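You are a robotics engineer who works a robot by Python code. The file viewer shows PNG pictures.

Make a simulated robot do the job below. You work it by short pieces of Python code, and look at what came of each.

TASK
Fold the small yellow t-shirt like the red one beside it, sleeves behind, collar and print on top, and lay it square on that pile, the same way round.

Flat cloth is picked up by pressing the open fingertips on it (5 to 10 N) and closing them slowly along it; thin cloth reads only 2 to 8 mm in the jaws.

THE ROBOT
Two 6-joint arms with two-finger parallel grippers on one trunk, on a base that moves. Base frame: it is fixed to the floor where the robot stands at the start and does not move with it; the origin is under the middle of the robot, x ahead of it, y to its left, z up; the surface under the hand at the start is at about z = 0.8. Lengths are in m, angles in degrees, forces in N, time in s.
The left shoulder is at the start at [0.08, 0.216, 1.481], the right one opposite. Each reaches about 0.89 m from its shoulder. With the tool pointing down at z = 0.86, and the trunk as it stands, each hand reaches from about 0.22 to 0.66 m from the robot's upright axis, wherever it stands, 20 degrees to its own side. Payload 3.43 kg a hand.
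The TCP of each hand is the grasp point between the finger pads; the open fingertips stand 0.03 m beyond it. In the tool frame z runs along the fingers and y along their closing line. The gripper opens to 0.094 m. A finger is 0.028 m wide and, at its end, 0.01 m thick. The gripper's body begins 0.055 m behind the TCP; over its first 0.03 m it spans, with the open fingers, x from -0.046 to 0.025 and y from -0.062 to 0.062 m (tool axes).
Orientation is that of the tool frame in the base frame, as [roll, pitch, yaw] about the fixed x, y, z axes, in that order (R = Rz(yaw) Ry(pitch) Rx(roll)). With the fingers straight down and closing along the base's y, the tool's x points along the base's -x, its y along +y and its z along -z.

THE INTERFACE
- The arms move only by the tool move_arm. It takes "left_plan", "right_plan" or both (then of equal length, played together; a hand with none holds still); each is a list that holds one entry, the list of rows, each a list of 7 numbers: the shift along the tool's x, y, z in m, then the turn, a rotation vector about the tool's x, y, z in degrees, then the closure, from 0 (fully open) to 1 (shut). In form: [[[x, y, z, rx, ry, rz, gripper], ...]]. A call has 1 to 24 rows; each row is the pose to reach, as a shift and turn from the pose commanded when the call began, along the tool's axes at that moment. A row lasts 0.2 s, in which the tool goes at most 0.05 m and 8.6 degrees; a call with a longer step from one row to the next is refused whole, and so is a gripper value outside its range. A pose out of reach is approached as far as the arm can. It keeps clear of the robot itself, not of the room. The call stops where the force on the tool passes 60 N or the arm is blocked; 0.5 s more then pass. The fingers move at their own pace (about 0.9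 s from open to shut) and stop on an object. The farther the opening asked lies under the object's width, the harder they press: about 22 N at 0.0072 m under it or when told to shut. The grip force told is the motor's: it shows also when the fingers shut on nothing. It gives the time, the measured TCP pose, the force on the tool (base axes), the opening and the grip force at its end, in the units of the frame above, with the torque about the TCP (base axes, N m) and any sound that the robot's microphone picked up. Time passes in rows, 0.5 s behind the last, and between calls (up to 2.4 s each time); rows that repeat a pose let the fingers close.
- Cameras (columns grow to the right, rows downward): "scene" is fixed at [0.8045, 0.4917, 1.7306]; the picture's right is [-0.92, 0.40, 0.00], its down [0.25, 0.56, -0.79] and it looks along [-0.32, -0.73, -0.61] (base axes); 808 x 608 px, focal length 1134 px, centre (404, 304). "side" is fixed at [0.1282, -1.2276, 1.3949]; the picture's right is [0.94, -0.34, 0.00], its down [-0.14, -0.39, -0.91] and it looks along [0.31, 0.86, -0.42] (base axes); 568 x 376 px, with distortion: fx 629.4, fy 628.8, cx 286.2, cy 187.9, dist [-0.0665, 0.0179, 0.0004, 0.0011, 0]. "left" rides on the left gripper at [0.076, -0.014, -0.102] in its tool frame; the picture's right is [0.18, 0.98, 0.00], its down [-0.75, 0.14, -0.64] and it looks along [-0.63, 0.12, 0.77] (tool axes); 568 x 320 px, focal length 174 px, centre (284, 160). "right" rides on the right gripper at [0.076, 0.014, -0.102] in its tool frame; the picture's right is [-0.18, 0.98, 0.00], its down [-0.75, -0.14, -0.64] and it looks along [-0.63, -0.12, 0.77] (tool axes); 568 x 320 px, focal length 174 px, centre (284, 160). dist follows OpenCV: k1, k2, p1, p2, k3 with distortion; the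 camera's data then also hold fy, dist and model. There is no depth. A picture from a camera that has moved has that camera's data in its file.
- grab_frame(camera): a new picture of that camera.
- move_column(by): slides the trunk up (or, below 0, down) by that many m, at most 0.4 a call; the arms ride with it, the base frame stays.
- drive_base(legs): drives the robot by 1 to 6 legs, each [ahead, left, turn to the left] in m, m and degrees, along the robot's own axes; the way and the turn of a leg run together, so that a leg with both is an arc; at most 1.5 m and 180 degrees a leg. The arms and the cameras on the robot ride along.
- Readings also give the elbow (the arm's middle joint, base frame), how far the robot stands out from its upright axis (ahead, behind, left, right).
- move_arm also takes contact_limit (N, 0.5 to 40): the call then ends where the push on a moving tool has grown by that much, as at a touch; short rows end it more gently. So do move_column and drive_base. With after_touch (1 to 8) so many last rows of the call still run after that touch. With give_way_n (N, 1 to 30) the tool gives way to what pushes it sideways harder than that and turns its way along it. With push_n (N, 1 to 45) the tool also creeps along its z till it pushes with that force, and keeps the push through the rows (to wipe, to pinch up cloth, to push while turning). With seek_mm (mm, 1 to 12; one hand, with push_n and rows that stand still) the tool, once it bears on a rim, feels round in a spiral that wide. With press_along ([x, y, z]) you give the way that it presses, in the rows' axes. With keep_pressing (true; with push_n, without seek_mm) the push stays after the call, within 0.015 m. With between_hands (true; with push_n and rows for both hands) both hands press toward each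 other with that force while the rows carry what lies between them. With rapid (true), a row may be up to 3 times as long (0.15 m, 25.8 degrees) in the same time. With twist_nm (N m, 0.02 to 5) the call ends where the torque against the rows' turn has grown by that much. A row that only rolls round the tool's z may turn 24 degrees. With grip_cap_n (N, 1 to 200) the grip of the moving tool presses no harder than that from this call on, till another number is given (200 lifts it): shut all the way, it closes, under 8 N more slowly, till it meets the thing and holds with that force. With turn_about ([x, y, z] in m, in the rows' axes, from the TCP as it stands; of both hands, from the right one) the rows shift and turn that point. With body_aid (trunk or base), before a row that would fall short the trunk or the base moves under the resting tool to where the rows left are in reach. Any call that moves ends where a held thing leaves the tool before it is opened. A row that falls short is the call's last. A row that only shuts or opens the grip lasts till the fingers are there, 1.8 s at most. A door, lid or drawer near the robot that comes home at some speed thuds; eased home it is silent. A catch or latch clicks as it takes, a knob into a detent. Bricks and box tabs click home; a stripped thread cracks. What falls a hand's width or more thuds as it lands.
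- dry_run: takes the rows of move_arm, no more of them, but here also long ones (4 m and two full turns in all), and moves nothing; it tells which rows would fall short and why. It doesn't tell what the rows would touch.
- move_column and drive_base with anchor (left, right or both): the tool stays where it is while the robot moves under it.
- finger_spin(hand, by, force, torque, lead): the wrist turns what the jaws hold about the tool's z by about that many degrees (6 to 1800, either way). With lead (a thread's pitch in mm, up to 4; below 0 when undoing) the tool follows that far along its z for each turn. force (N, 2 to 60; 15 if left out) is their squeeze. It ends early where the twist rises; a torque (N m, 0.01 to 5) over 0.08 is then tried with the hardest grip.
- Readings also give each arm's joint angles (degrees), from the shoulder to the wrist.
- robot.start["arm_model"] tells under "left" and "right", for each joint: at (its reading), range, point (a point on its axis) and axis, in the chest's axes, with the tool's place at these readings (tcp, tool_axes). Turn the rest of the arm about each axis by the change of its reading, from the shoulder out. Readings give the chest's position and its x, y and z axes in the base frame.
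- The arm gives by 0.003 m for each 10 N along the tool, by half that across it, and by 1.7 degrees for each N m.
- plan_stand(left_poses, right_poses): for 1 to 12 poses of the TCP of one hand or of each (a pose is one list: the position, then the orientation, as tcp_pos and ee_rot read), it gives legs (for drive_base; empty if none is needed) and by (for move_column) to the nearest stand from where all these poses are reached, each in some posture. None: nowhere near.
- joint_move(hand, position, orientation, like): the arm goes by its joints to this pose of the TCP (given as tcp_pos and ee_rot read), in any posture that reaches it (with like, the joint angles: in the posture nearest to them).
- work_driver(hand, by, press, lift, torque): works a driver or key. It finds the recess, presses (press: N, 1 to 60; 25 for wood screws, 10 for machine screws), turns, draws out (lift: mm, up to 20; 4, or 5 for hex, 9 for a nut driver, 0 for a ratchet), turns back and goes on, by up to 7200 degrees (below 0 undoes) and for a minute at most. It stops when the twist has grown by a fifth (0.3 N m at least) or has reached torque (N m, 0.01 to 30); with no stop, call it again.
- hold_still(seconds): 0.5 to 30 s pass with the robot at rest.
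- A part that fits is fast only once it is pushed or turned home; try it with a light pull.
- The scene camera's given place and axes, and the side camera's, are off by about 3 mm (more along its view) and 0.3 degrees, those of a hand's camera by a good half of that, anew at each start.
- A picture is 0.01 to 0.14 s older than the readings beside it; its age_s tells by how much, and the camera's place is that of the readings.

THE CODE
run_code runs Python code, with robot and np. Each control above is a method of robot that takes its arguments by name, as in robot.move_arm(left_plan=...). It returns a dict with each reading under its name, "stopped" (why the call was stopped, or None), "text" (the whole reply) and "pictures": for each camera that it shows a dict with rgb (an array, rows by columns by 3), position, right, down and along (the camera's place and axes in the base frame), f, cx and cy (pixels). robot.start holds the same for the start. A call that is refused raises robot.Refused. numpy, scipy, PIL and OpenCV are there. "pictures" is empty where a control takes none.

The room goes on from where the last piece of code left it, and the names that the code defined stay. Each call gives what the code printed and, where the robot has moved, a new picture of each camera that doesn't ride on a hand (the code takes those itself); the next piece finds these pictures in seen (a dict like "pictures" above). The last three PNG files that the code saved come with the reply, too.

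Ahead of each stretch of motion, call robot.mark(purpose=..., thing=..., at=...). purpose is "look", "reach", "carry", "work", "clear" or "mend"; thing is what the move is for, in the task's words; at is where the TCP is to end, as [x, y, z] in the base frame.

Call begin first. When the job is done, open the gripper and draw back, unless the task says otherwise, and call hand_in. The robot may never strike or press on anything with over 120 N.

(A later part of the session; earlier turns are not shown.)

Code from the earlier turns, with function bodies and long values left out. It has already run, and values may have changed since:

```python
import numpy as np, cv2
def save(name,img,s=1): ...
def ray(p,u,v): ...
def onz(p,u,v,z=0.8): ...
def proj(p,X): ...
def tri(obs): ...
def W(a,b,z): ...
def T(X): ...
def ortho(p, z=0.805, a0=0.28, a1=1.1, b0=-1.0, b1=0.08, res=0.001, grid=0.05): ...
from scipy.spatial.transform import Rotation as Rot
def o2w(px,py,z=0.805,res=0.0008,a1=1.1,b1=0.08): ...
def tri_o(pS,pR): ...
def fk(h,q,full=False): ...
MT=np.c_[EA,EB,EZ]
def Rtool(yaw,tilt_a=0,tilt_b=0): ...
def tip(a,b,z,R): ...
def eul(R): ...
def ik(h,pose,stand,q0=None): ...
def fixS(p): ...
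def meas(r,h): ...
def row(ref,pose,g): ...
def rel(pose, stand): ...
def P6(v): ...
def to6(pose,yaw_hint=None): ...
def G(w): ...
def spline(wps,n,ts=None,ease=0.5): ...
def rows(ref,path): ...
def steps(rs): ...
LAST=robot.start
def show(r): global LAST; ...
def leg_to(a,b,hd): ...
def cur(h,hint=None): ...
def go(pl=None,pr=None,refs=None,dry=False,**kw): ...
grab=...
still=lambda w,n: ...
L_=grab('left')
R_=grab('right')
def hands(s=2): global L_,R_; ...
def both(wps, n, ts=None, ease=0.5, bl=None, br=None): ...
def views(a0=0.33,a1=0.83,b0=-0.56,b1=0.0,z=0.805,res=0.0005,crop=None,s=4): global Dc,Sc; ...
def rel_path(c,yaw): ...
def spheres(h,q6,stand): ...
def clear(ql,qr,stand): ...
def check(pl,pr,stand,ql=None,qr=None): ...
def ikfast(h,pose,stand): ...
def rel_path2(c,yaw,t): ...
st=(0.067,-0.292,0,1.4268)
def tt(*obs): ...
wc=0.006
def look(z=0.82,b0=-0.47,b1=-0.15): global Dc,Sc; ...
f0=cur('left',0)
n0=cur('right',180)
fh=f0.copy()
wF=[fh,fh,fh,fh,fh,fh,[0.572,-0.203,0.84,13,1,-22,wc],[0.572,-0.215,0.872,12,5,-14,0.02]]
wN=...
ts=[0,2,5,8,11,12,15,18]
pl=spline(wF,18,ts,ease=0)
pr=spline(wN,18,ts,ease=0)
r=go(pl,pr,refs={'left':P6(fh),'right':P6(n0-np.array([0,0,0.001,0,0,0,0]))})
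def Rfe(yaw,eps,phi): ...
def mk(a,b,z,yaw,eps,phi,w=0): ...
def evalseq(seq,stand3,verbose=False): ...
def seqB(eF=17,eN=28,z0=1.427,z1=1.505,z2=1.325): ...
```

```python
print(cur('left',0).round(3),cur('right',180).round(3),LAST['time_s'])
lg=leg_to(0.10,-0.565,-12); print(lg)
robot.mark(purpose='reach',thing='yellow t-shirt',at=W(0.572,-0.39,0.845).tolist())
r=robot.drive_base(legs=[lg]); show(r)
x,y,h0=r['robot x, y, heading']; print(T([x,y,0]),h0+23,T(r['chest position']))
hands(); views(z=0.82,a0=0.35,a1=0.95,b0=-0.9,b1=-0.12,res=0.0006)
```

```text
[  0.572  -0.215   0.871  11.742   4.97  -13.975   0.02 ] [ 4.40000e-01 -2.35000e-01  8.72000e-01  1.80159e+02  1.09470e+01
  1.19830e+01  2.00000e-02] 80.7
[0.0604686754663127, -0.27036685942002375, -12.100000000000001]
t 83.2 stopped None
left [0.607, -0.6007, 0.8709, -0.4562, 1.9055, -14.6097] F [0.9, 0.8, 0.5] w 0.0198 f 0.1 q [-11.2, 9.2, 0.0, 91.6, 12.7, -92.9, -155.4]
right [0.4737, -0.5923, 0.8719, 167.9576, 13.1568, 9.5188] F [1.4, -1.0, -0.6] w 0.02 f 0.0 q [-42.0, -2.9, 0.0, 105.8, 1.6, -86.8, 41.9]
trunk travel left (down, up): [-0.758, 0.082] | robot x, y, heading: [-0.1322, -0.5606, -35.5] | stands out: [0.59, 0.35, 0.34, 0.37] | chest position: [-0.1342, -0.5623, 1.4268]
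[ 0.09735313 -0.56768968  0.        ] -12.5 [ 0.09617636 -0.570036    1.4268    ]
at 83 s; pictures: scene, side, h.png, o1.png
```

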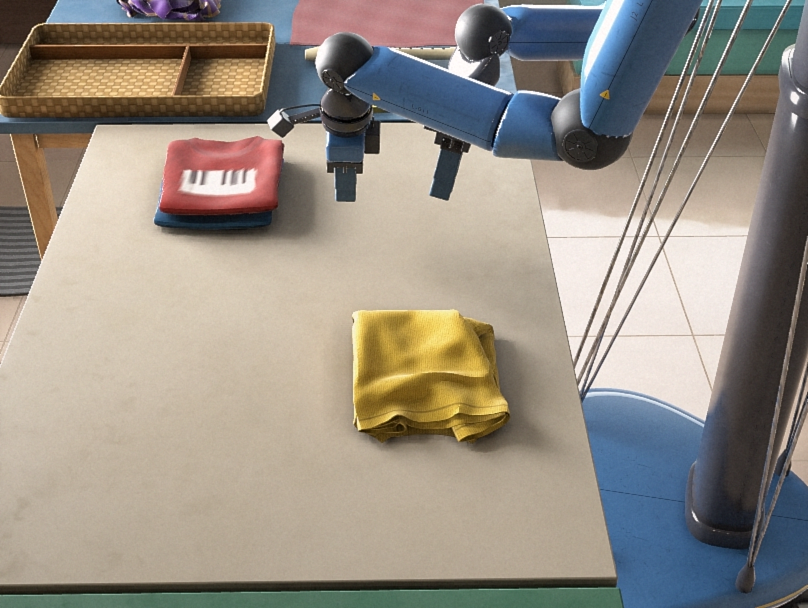

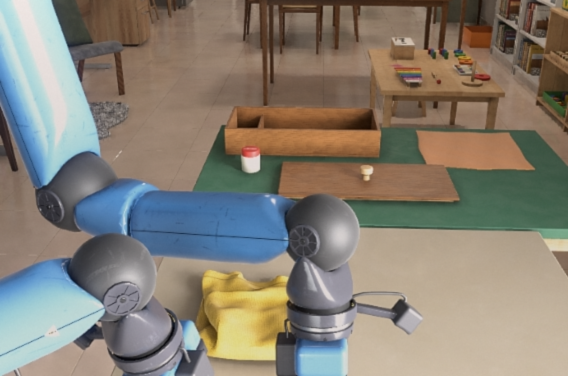

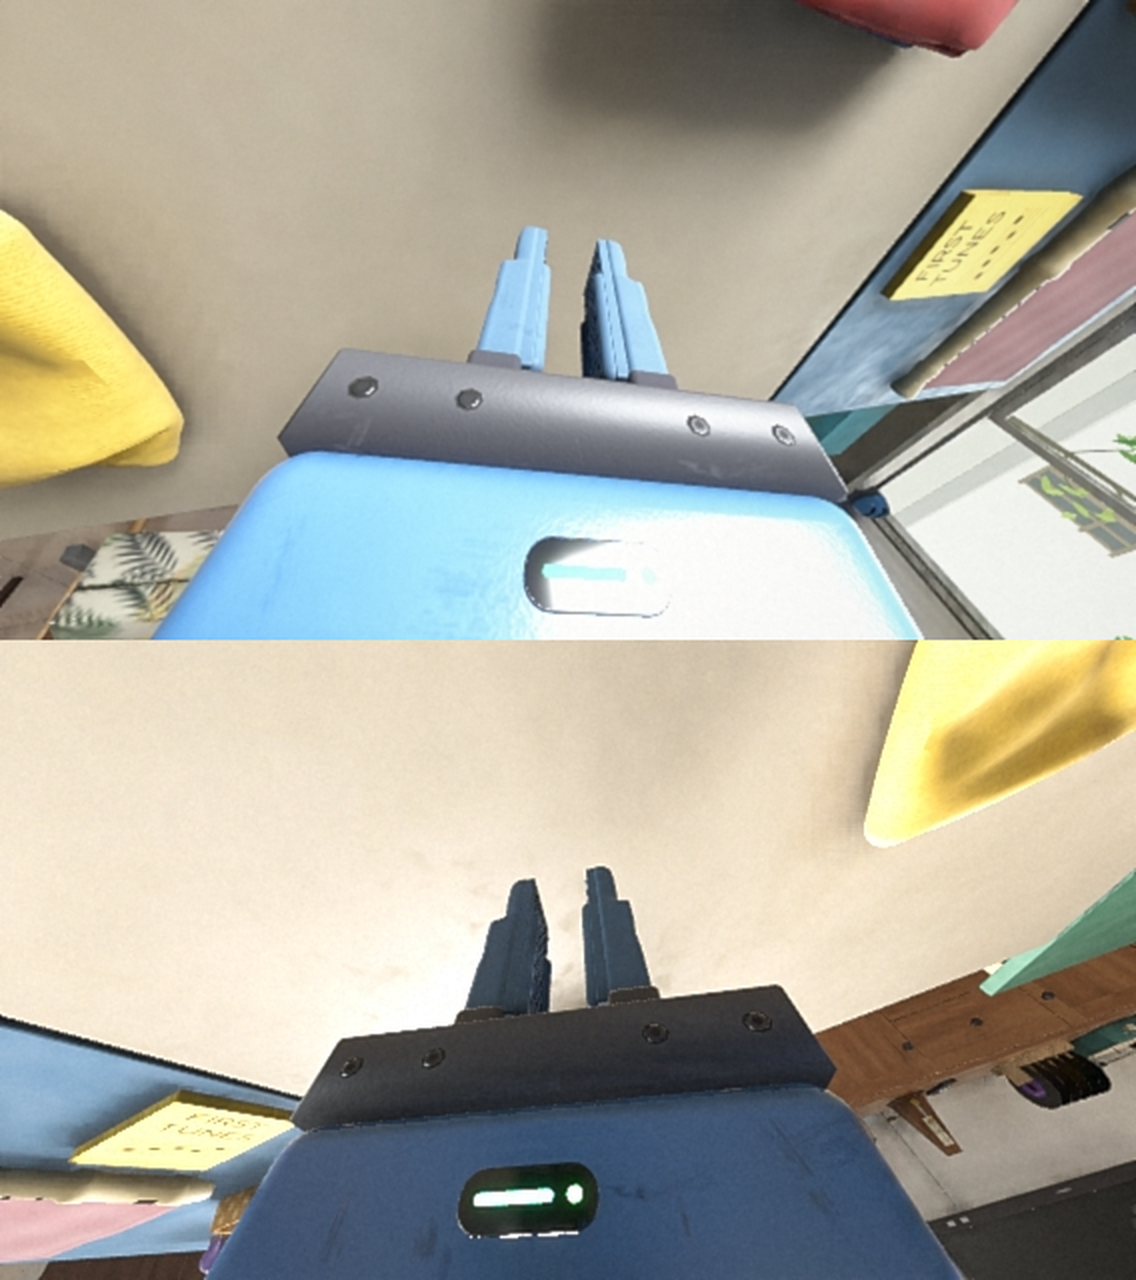

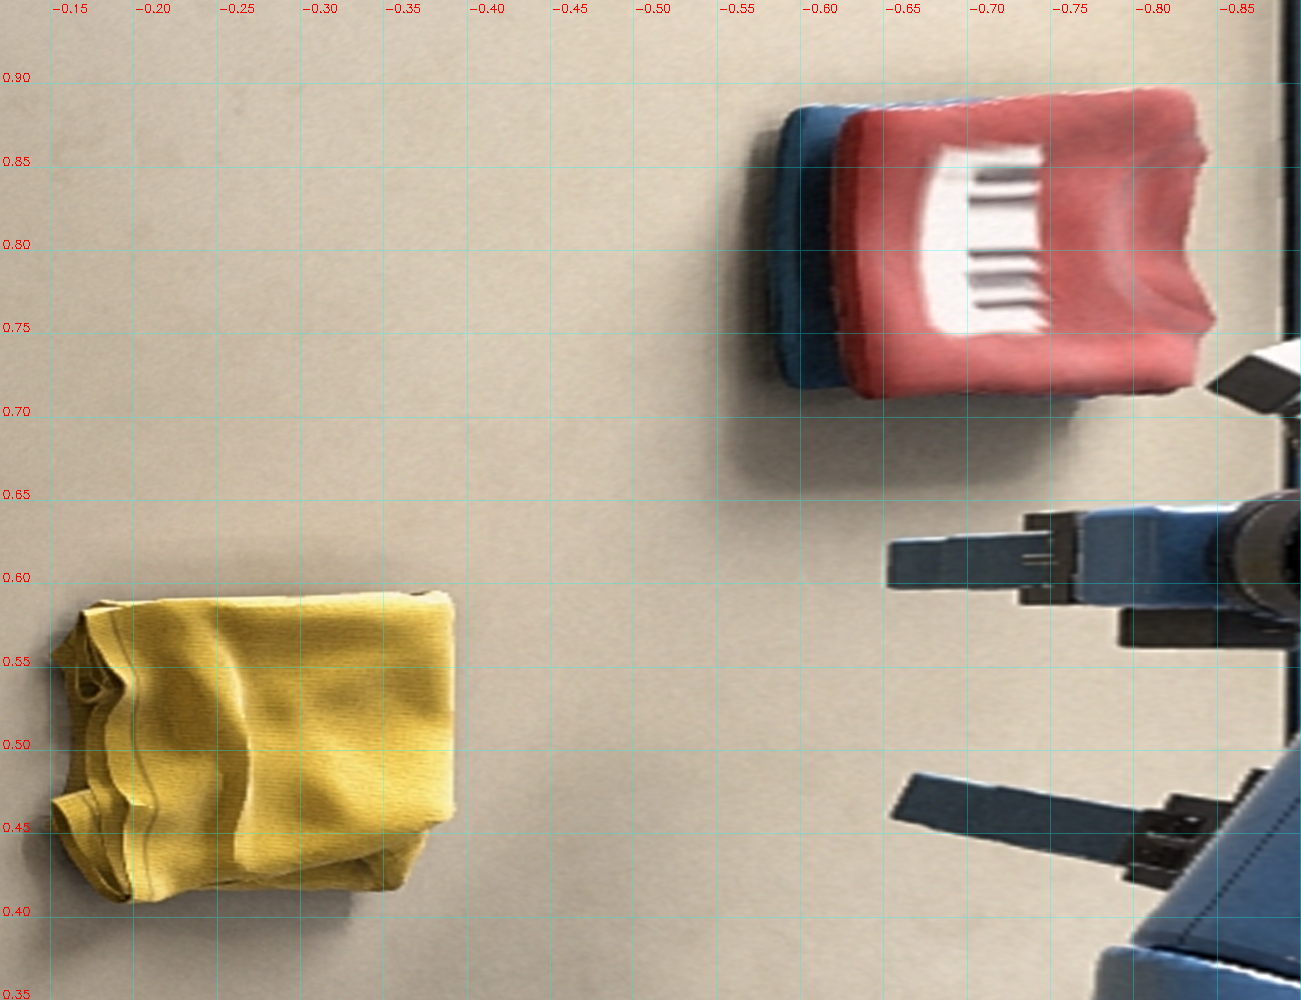

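```python
st=(0.0962,-0.570,-12.5,1.4268)
def scoop(a,bO,w,yaw,eps,phi,clr=0.0):
    """pose with the lower finger's inner tip edge centre at b=bO and its lowest corner clr over the table"""
    R=MT.T@Rfe(yaw,eps,phi); y=R[:,1]*(1 if R[2,1]<0 else -1)  # toward the lower finger
    low=min((y*(w/2+t)+R[:,0]*s)[2] for t in (0,0.009) for s in (-0.014,0.014))
    return mk(a,bO-y[1]*w/2,0.799+clr-low,yaw,eps,phi,w)
eF,eN,fF,fN=12,21,32,43
hF=scoop(0.572,-0.410,0.052,0,eF,fF,0.005); hN=scoop(0.474,-0.412,0.052,180,eN,fN,0.005)
print(hF.round(3),hN.round(3))
f0=cur('left',0); n0=cur('right',180)
pl=spline([f0,mk(0.585,-0.49,0.855,0,8,14,0.045),hF],13,ease=0.8)
pr=spline([n0,mk(0.474,-0.49,0.857,176,18,31,0.045),hN],13,ease=0.8)
def chk(pl,pr,step=2):
    for u,v in list(zip(pl,pr))[::-1][::step][::-1]:
        ql,dl=ikfast('left',P6(u),st); qr,dr=ikfast('right',P6(v),st); print(ql.round(0),round(dl,3),qr.round(0),round(dr,3),clear(ql,qr,st))
chk(pl,pr)
eFp=scoop(0.572,-0.365,0.008,0,eF,fF); eNp=scoop(0.474,-0.368,0.008,180,eN,fN); chk([eFp],[eNp])
robot.mark(purpose='reach',thing='yellow t-shirt',at=P6(hF)[0].tolist())
r=go(pl,pr)
if r:
    look()
    save('o2.png',np.hstack([ortho(L_,z=0.815,a0=0.38,a1=0.64,b0=-0.47,b1=-0.25,res=0.0004,grid=0.02),ortho(R_,z=0.815,a0=0.38,a1=0.64,b0=-0.47,b1=-0.25,res=0.0004,grid=0.02)]))
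```

```text
[ 0.572 -0.388  0.825 -3.453 12.639 31.511  0.052] [ 4.74000e-01 -3.93000e-01  8.32000e-01  1.71649e+02  2.30230e+01
  4.09050e+01  5.20000e-02]
[ -11.    9.   92.   11.  -94. -155.] 0.526 [-42.  -3. 106.   3. -86.  42.] 0.472 (0.054, 14, 38)
[ -12.    8.   94.    6.  -96. -155.] 0.52 [-43.  -4. 105.   6. -81.  41.] 0.475 (0.048, 14, 38)
[ -14.    6.   96.   -3.  -98. -155.] 0.512 [-44.  -4. 102.  11. -72.  41.] 0.486 (0.039, 14, 38)
[ -15.    3.   97.  -14.  -98. -156.] 0.509 [-48.  -3.  97.  15. -62.  41.] 0.506 (0.032, 14, 38)
[ -14.    0.   96.  -23.  -96. -158.] 0.511 [-52.  -1.  91.  17. -51.  41.] 0.532 (0.027, 15, 21)
[ -12.   -2.   94.  -30.  -93. -159.] 0.519 [-55.   1.  84.  19. -43.  42.] 0.556 (0.018, 15, 21)
[ -11.   -4.   93.  -34.  -90. -159.] 0.524 [-57.   3.  80.  19. -39.  42.] 0.568 (0.013, 15, 20)
[  -7.   -5.   91.  -34.  -85. -161.] 0.531 [-60.   7.  71.  18. -34.  45.] 0.597 (0.014, 15, 19)
left max step (0.0241, 5.3)
right max step (0.0218, 3.86)
t 86.3 stopped None
left [0.5716, -0.3863, 0.8246, -3.3904, 12.7498, 31.4345] F [0.0, 1.0, -0.4] w 0.0517 f 0.0 q [-11.6, -3.7, 0.0, 92.6, -33.9, -90.1, -159.1]
right [0.4741, -0.391, 0.8308, 171.3693, 23.1068, 40.7579] F [-0.3, -0.7, 0.4] w 0.052 f 0.0 q [-56.7, 2.7, 0.0, 80.3, 18.8, -38.9, 43.1]
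left joints allow a turn about the tool's z of: [10.0, -330.0] | right joints allow a turn about the tool's z of: [50.0, -180.0] | trunk travel left (down, up): [-0.758, 0.082] | robot x, y, heading: [-0.1321, -0.5603, -35.5] | stands out: [0.51, 0.35, 0.34, 0.37] | chest position: [-0.133, -0.5597, 1.4269]
at 86 s; pictures: scene, side, d.png, z.png, o2.png
```

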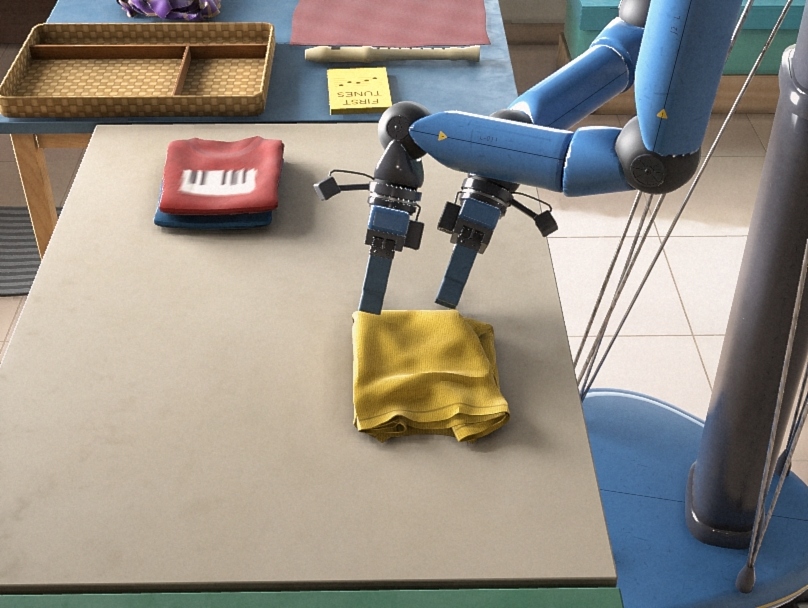

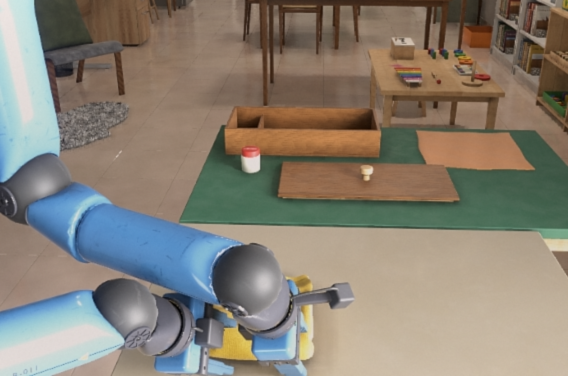

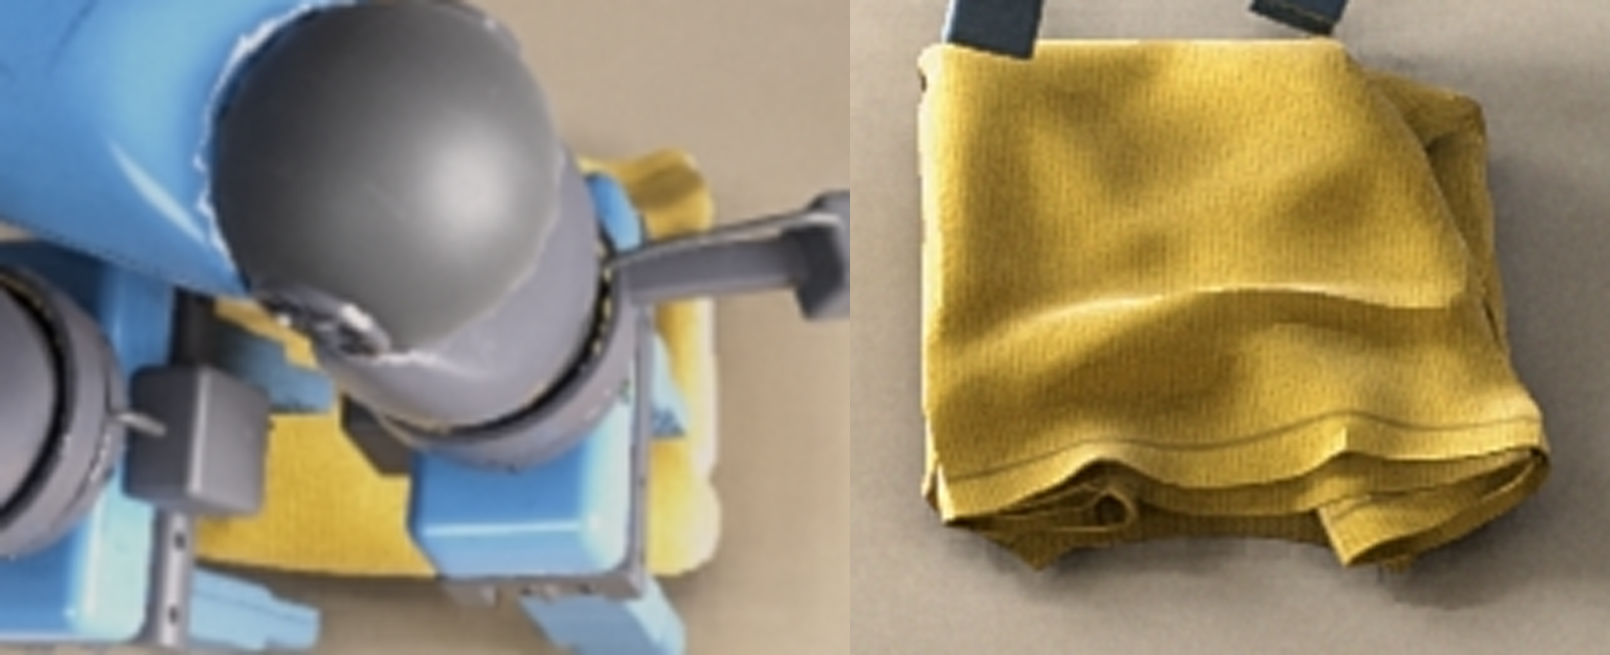

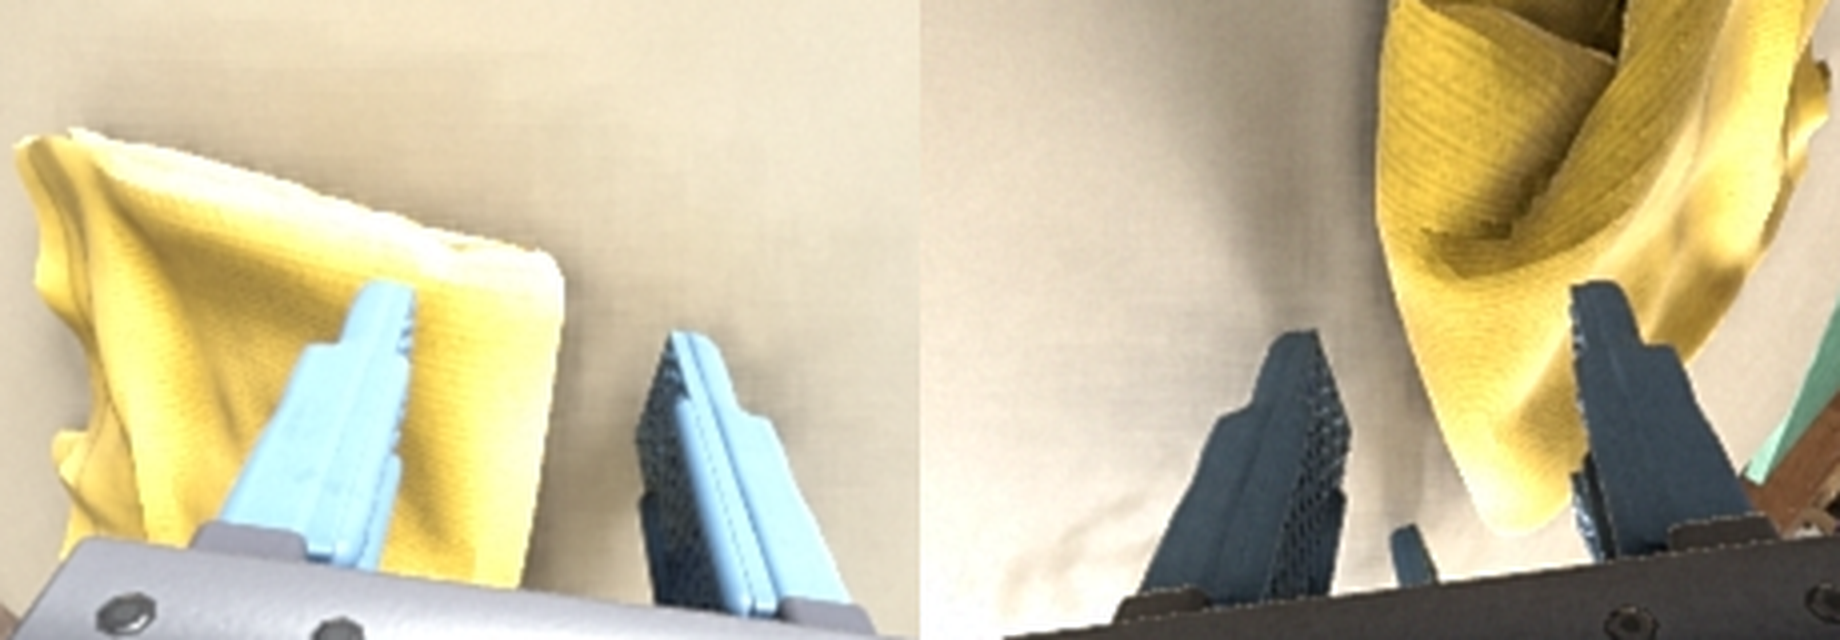

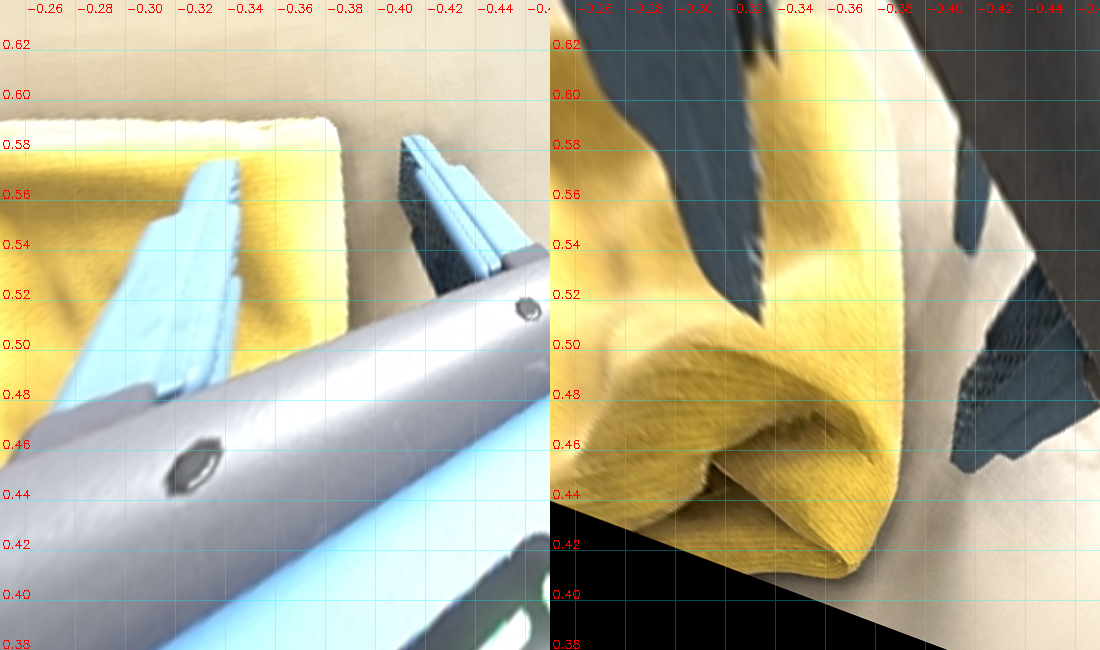

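```python
z0,z1,z2=1.4268,1.504,1.325
SEQ=[('grip',z0,scoop(0.573,-0.364,0.008,0,eF,fF),scoop(0.475,-0.369,0.008,180,eN,fN)),
     ('lift2',z1,mk(0.573,-0.41,0.975,0,13,22),mk(0.475,-0.414,0.975,180,24,41)),
     ('lift3',z1,mk(0.585,-0.49,1.06,0,16,7),mk(0.487,-0.494,1.06,180,28,34)),
     ('mid',z1,mk(0.72,-0.64,1.08,0,19,-13),mk(0.622,-0.643,1.08,180,29,11)),
     ('over',z1,mk(0.82,-0.76,1.08,0,21,-28),mk(0.722,-0.762,1.08,180,31,-6)),
     ('over',z2,mk(0.82,-0.76,1.08,0,21,-28),mk(0.722,-0.762,1.08,180,31,-6)),
     ('touch',z2,mk(0.868,-0.83,1.04,0,23,-34),mk(0.77,-0.832,1.04,180,31,-12)),
     ('half',z2,mk(0.866,-0.735,0.94,4,22,-40),mk(0.768,-0.737,0.94,180,30,-18)),
     ('end',z2,mk(0.864,-0.635,0.85,8,21,-43),mk(0.766,-0.637,0.85,180,29,-23))]
print(evalseq(SEQ,st[:3],True))
off=lambda v,zs: v+np.array([0,0,z0-zs,0,0,0,0])
r=robot.dry_run(left_plan=[rows(meas(LAST,'left'),[off(u,zs) for n,zs,u,v in SEQ])],right_plan=[rows(meas(LAST,'right'),[off(v,zs) for n,zs,u,v in SEQ])]); print(r['text'])
```

```text
grip 1.4268 [  -7.   -5.   91.  -34.  -85. -162.] 0.532 [-59.   7.  71.  18. -34.  44.] 0.597 (0.015, 15, 19)
lift2 1.504 [  -9.   -5.  110.  -25.  -99. -166.] 0.452 [-56.  -1.  97.  11. -51.  50.] 0.507 (0.014, 14, 38)
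lift3 1.504 [ -13.    1.  122.  -14. -111. -162.] 0.397 [-49.  -5. 118.   7. -71.  46.] 0.414 (0.009, 14, 38)
mid 1.504 [ -14.   23.   94.    2.  -94. -150.] 0.517 [-29.  11. 109.   1. -89.  20.] 0.456 (0.031, 24, 37)
over 1.504 [ -16.   41.   58.   13.  -68. -148.] 0.63 [-19.  22.  92.  -9. -84.   4.] 0.527 (0.029, 24, 25)
over 1.325 [ -16.   51.   74.   12.  -92. -142.] 0.589 [ -19.   37.  104.   -9. -110.   -0.] 0.479 (0.029, 24, 25)
touch 1.325 [ -18.   59.   46.   15.  -68. -143.] 0.656 [-13.  38.  91. -11. -98.  -7.] 0.529 (0.026, 24, 25)
half 1.325 [  -9.   44.   55.   28.  -64. -151.] 0.637 [-26.  33.  80. -22. -86.   5.] 0.571 (0.025, 24, 25)
end 1.325 [   1.   38.   48.   40.  -59. -165.] 0.651 [-37.  39.  52. -32. -74.  23.] 0.644 (0.018, 15, 19)
(np.float64(4.443209196938497), 0.009)
right hand would fall short: row 1, 2 (row 1: the arm would meet the robot's body; short by 0.028 m and 0.0 degrees; another posture of the arm reaches the last pose; with body_aid the robot looks for a place from which the rows are in reach)
at 86 s; pictures: scene, side
```

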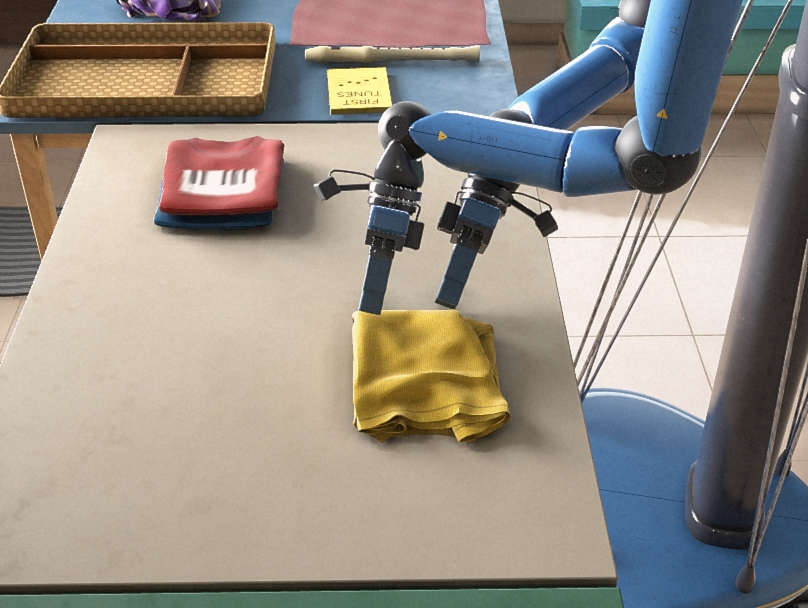

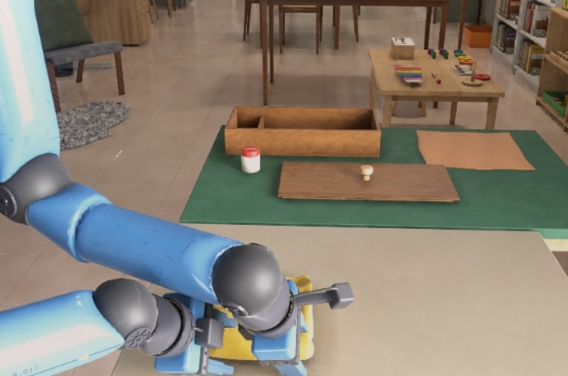

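```python
for aN,e,f in [(0.475,21,50),(0.477,17,47),(0.477,17,51),(0.477,14,47),(0.477,14,51),(0.477,11,50),(0.48,18,53)]:
    v0=scoop(aN,-0.391,0.052,180,e,f); v=scoop(aN,-0.369,0.008,180,e,f)
    u=scoop(0.574,-0.364,0.008,0,10,fF)
    ql,dl=ikfast('left',P6(u),st); qr,dr=ikfast('right',P6(v),st)
    r=robot.dry_run(left_plan=[rows(meas(LAST,'left'),[scoop(0.574,-0.387,0.052,0,10,fF),u])],right_plan=[rows(meas(LAST,'right'),[v0,v])])
    print(aN,e,f,qr.round(0),clear(ql,qr,st),r['text'][:150])
```

```text
0.475 21 50 [-57.   6.  69.  33. -27.  32.] (0.029, 24, 25) right hand would fall short: row 2 (row 2: the arm would meet the robot's body; short by 0.004 m and 0.0 degrees; no clear posture reaches the last po
0.477 17 47 [-56.   8.  69.  33. -34.  31.] (0.018, 24, 25) every row is in reach
0.477 17 51 [-55.   7.  67.  42. -32.  23.] (0.023, 24, 25) every row is in reach
0.477 14 47 [-55.   9.  68.  36. -38.  27.] (0.014, 24, 25) every row is in reach
0.477 14 51 [-53.   9.  66.  45. -36.  19.] (0.019, 24, 25) every row is in reach
0.477 11 50 [-52.  10.  65.  45. -40.  18.] (0.014, 24, 25) every row is in reach
0.48 18 53 [-55.   7.  66.  47. -29.  19.] (0.024, 24, 25) every row is in reach
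at 86 s; pictures: scene, side
```

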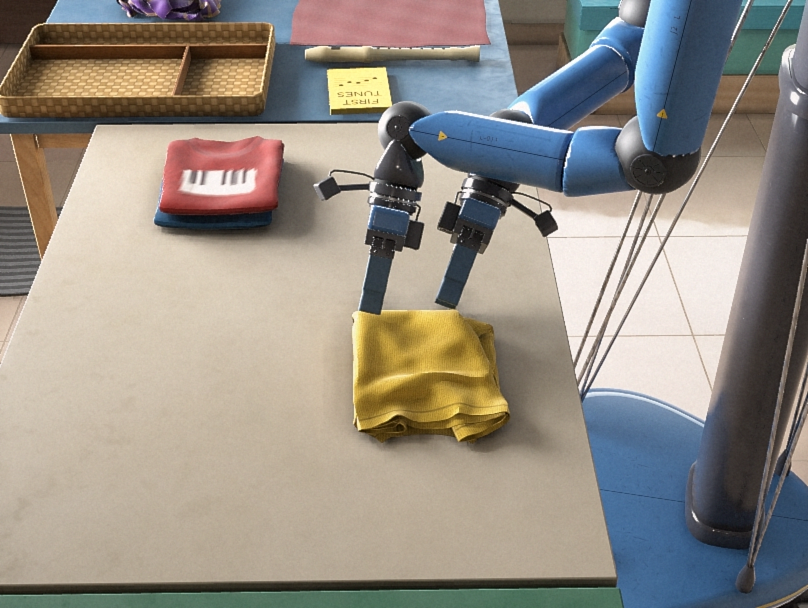

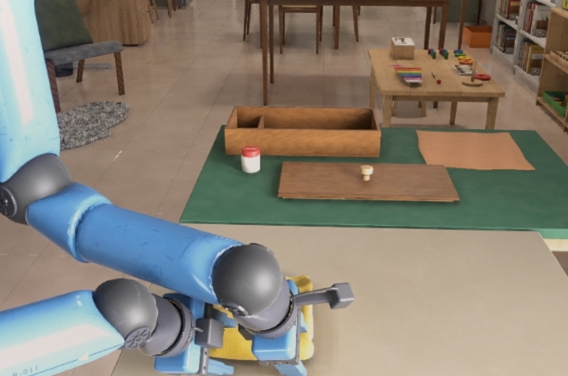

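```python
eF,eN,fF,fN=10,15.5,34,47
aF,aN=0.574,0.476
f0=cur('left',0); n0=cur('right',180)
sF=scoop(aF,-0.386,0.052,0,eF,fF,0.001); sN=scoop(aN,-0.387,0.052,180,eN,fN,0.001)
pl=list(spline([f0,sF],4,ease=0.5)); pr=list(spline([n0,sN],4,ease=0.5))
wcmd=[0.045,0.038,0.031,0.024,0.017,0.0,0.0,0.0,0.0,0.0]
wpos=[0.051,0.045,0.038,0.031,0.024,0.018,0.013,0.011,0.010,0.010]
for wc_,wp in zip(wcmd,wpos):
    s=(0.052-wp)/0.042
    u=scoop(aF,-0.386+0.022*s,wp,0,eF,fF,0.0005); v=scoop(aN,-0.387+0.021*s,wp,180,eN,fN,0.0005); u[6]=v[6]=wc_
    pl.append(u); pr.append(v)
pl=np.array(pl); pr=np.array(pr); pl[:4,6]=0.052; pr[:4,6]=0.052
chk(pl,pr,4)
robot.mark(purpose='reach',thing='yellow t-shirt',at=P6(pl[-1])[0].tolist())
r=go(pl,pr)
if r: look()
```

```text
[ -10.   -3.   92.  -35.  -90. -161.] 0.527 [-56.   5.  77.  25. -39.  38.] 0.58 (0.013, 15, 20)
[  -8.   -3.   90.  -35.  -89. -162.] 0.533 [-55.   7.  72.  33. -39.  31.] 0.593 (0.013, 24, 25)
[  -7.   -3.   89.  -35.  -88. -161.] 0.538 [-56.   8.  69.  34. -37.  30.] 0.602 (0.013, 24, 25)
[  -7.   -3.   88.  -35.  -88. -161.] 0.54 [-56.   9.  68.  34. -36.  30.] 0.605 (0.013, 24, 25)
left max step (0.0065, 0.9)
right max step (0.0062, 2.08)
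t 90.0 stopped None
left [0.5747, -0.3602, 0.8114, -3.2187, 10.7294, 33.6968] F [-3.0, 1.5, 3.3] w 0.0081 f 20.4 q [-7.9, -2.7, 0.0, 88.5, -35.3, -88.1, -161.1]
right [0.476, -0.3632, 0.8143, 173.6652, 17.3806, 46.1291] F [0.2, -1.0, 3.0] w 0.0073 f 5.8 q [-55.3, 8.1, 0.0, 69.2, 34.5, -36.4, 28.8]
left joints allow a turn about the tool's z of: [10.0, -330.0] | right joints allow a turn about the tool's z of: [120.0, -180.0] | trunk travel left (down, up): [-0.758, 0.082] | robot x, y, heading: [-0.1321, -0.5604, -35.5] | stands out: [0.52, 0.35, 0.34, 0.37] | chest position: [-0.1337, -0.56, 1.4269]
at 90 s; pictures: scene, side, h.png, d.png, z.png
```

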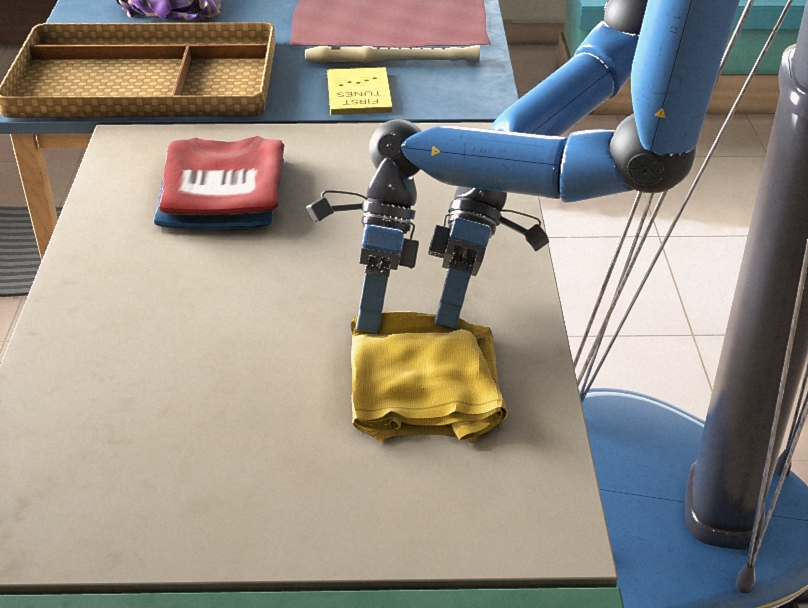

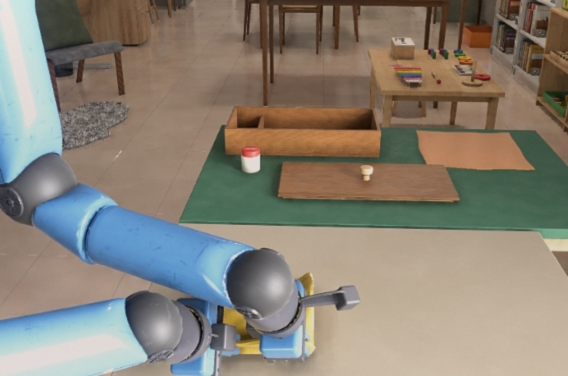

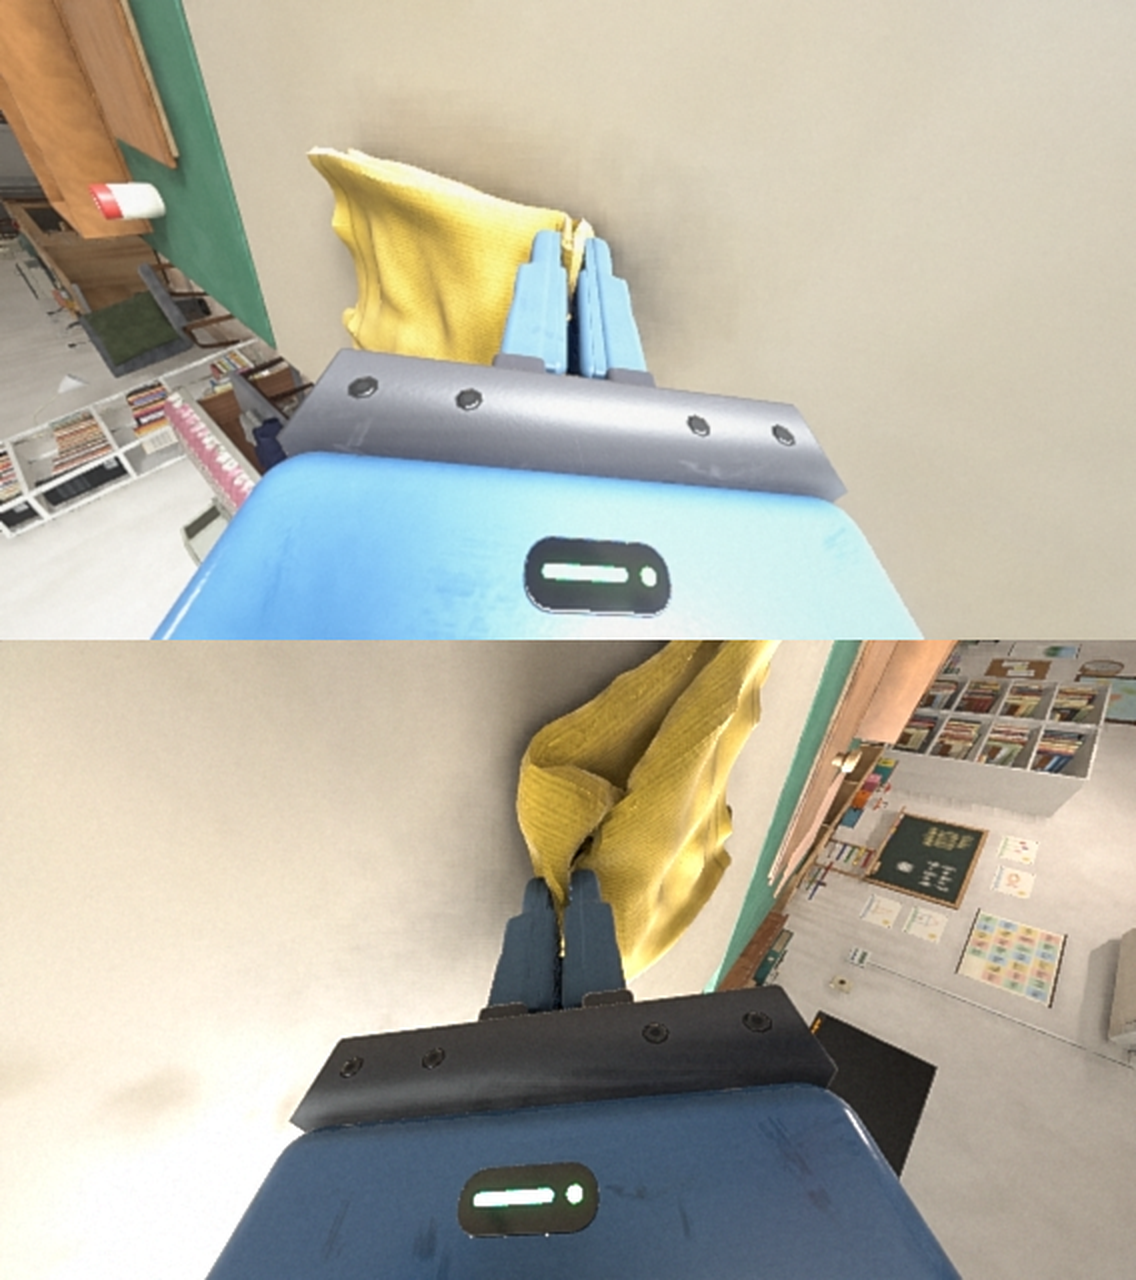

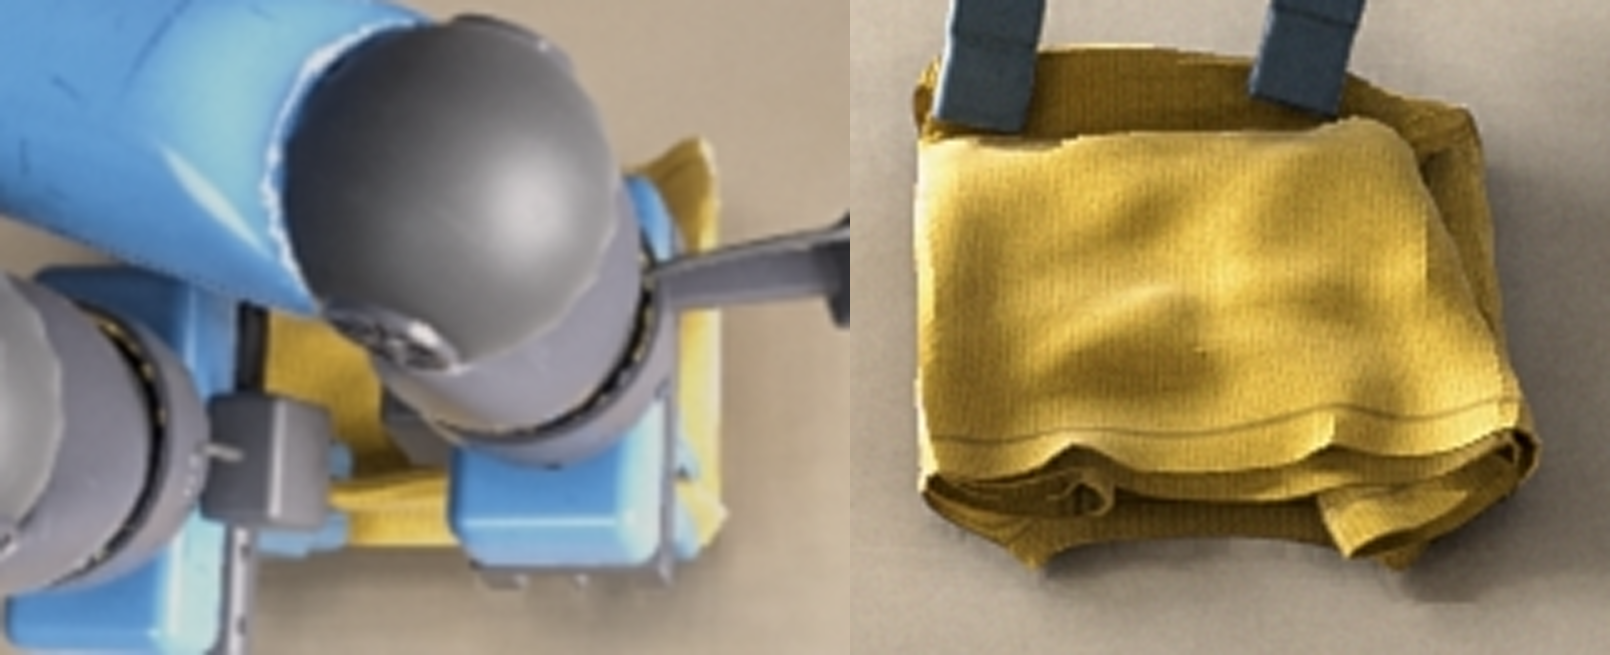

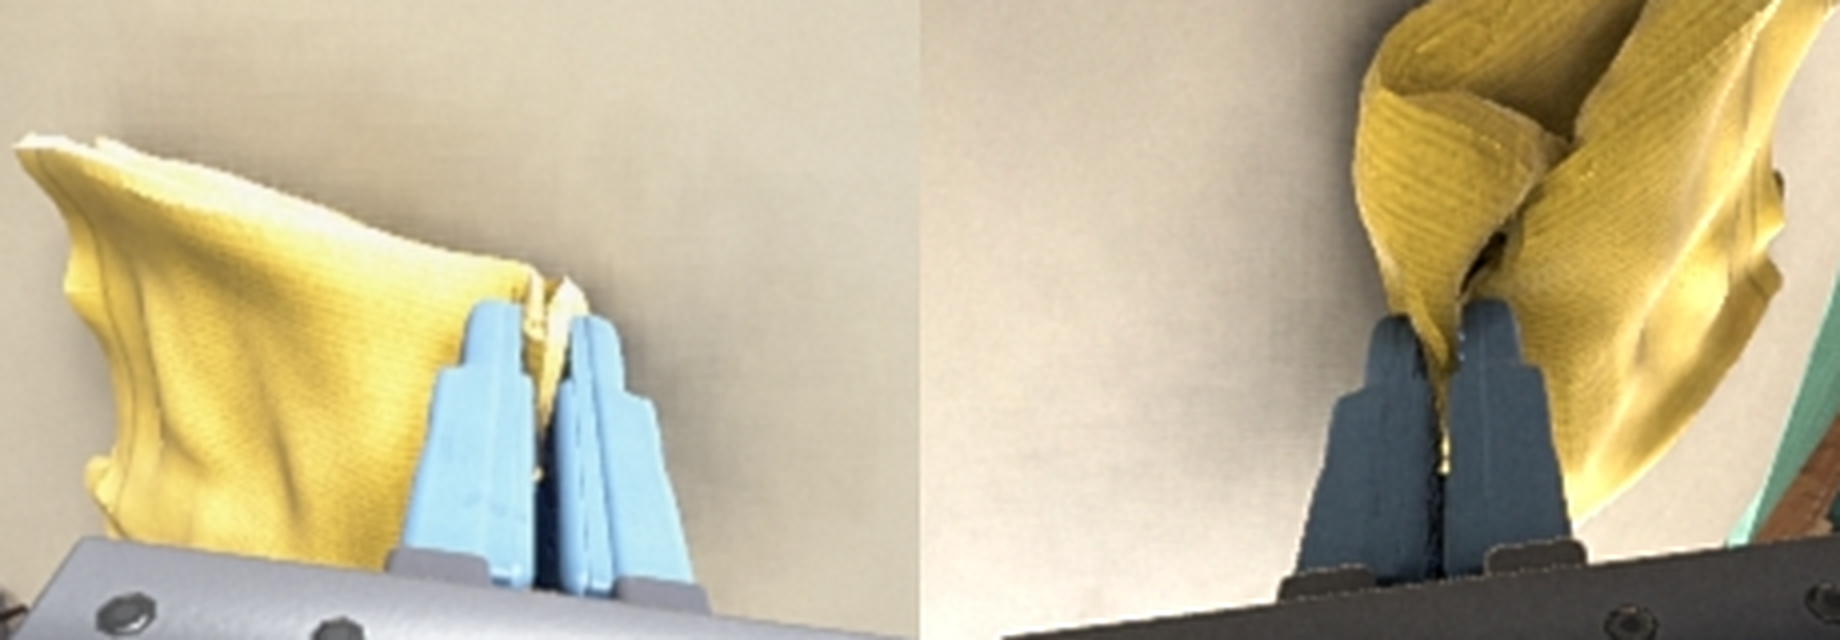

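```python
robot.mark(purpose='carry',thing='yellow t-shirt',at=P6(mk(0.864,-0.635,0.85,8,21,-43))[0].tolist())
r=robot.move_column(by=0.077); show(r)
st=(0.0962,-0.569,-12.5,r['chest position'][2])
if not r['stopped']:
    wF=[cur('left',0),mk(0.574,-0.415,0.97,0,11,25),mk(0.584,-0.50,1.06,0,15,9)]
    wN=[cur('right',180),mk(0.476,-0.418,0.972,180,20,44),mk(0.486,-0.503,1.061,180,25,36)]
    pl=spline(wF,14,[0,1,2.2],ease=0.7); pr=spline(wN,14,[0,1,2.2],ease=0.7); pl[:,6]=0; pr[:,6]=0
    chk(pl,pr,3)
    r=go(pl,pr)
    hands(); Sc=grab('scene'); save('c.png',Sc['rgb'][0:360,250:560],3)
```

```text
t 91.5 stopped None
left [0.5746, -0.3595, 0.8858, -3.2734, 10.6296, 33.4021] F [-1.1, 1.3, -0.2] w 0.0073 f 18.6 q [-7.8, -2.7, 0.0, 88.2, -35.1, -87.7, -161.0]
right [0.4764, -0.3627, 0.8891, 173.5975, 17.2904, 45.9385] F [-1.4, -0.8, -2.1] w 0.007 f 5.0 q [-55.3, 8.3, 0.0, 68.6, 34.6, -36.2, 28.6]
trunk travel left (down, up): [-0.835, 0.005] | robot x, y, heading: [-0.1321, -0.5603, -35.5] | stands out: [0.52, 0.35, 0.34, 0.37] | chest position: [-0.1327, -0.5596, 1.504]
[  -8.   -3.   92.  -34.  -90. -162.] 0.527 [-55.   7.  74.  31. -39.  32.] 0.589 (0.016, 24, 25)
[ -10.   -3.  101.  -30.  -97. -164.] 0.491 [-54.   2.  88.  24. -46.  39.] 0.542 (0.017, 15, 38)
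[ -13.   -2.  111.  -25. -106. -165.] 0.449 [-51.  -3. 103.  18. -57.  43.] 0.483 (0.007, 14, 38)
[ -14.    1.  117.  -20. -111. -163.] 0.42 [-48.  -5. 114.  15. -67.  43.] 0.435 (0.006, 14, 38)
[ -15.    3.  120.  -16. -112. -161.] 0.407 [-46.  -5. 119.  13. -73.  42.] 0.411 (0.009, 14, 38)
left max step (0.0218, 2.72)
right max step (0.0219, 1.57)
t 94.7 stopped None
left [0.5846, -0.5006, 1.0603, -0.8765, 15.0042, 8.9608] F [-1.7, 0.9, -1.5] w 0.0073 f 18.3 q [-15.9, 3.2, 0.0, 119.5, -16.2, -112.6, -160.2]
right [0.4857, -0.5033, 1.0618, 171.8917, 26.3846, 33.3593] F [0.3, 0.9, -3.2] w 0.0068 f 4.2 q [-45.3, -5.4, 0.0, 119.4, 13.1, -73.5, 42.0]
left joints allow a turn about the tool's z of: [10.0, -330.0] | right joints allow a turn about the tool's z of: [20.0, -210.0] | trunk travel left (down, up): [-0.835, 0.005] | robot x, y, heading: [-0.1321, -0.5603, -35.5] | stands out: [0.53, 0.35, 0.34, 0.37] | chest position: [-0.1329, -0.5599, 1.504]
at 96 s; pictures: scene, side, h.png, c.png
```

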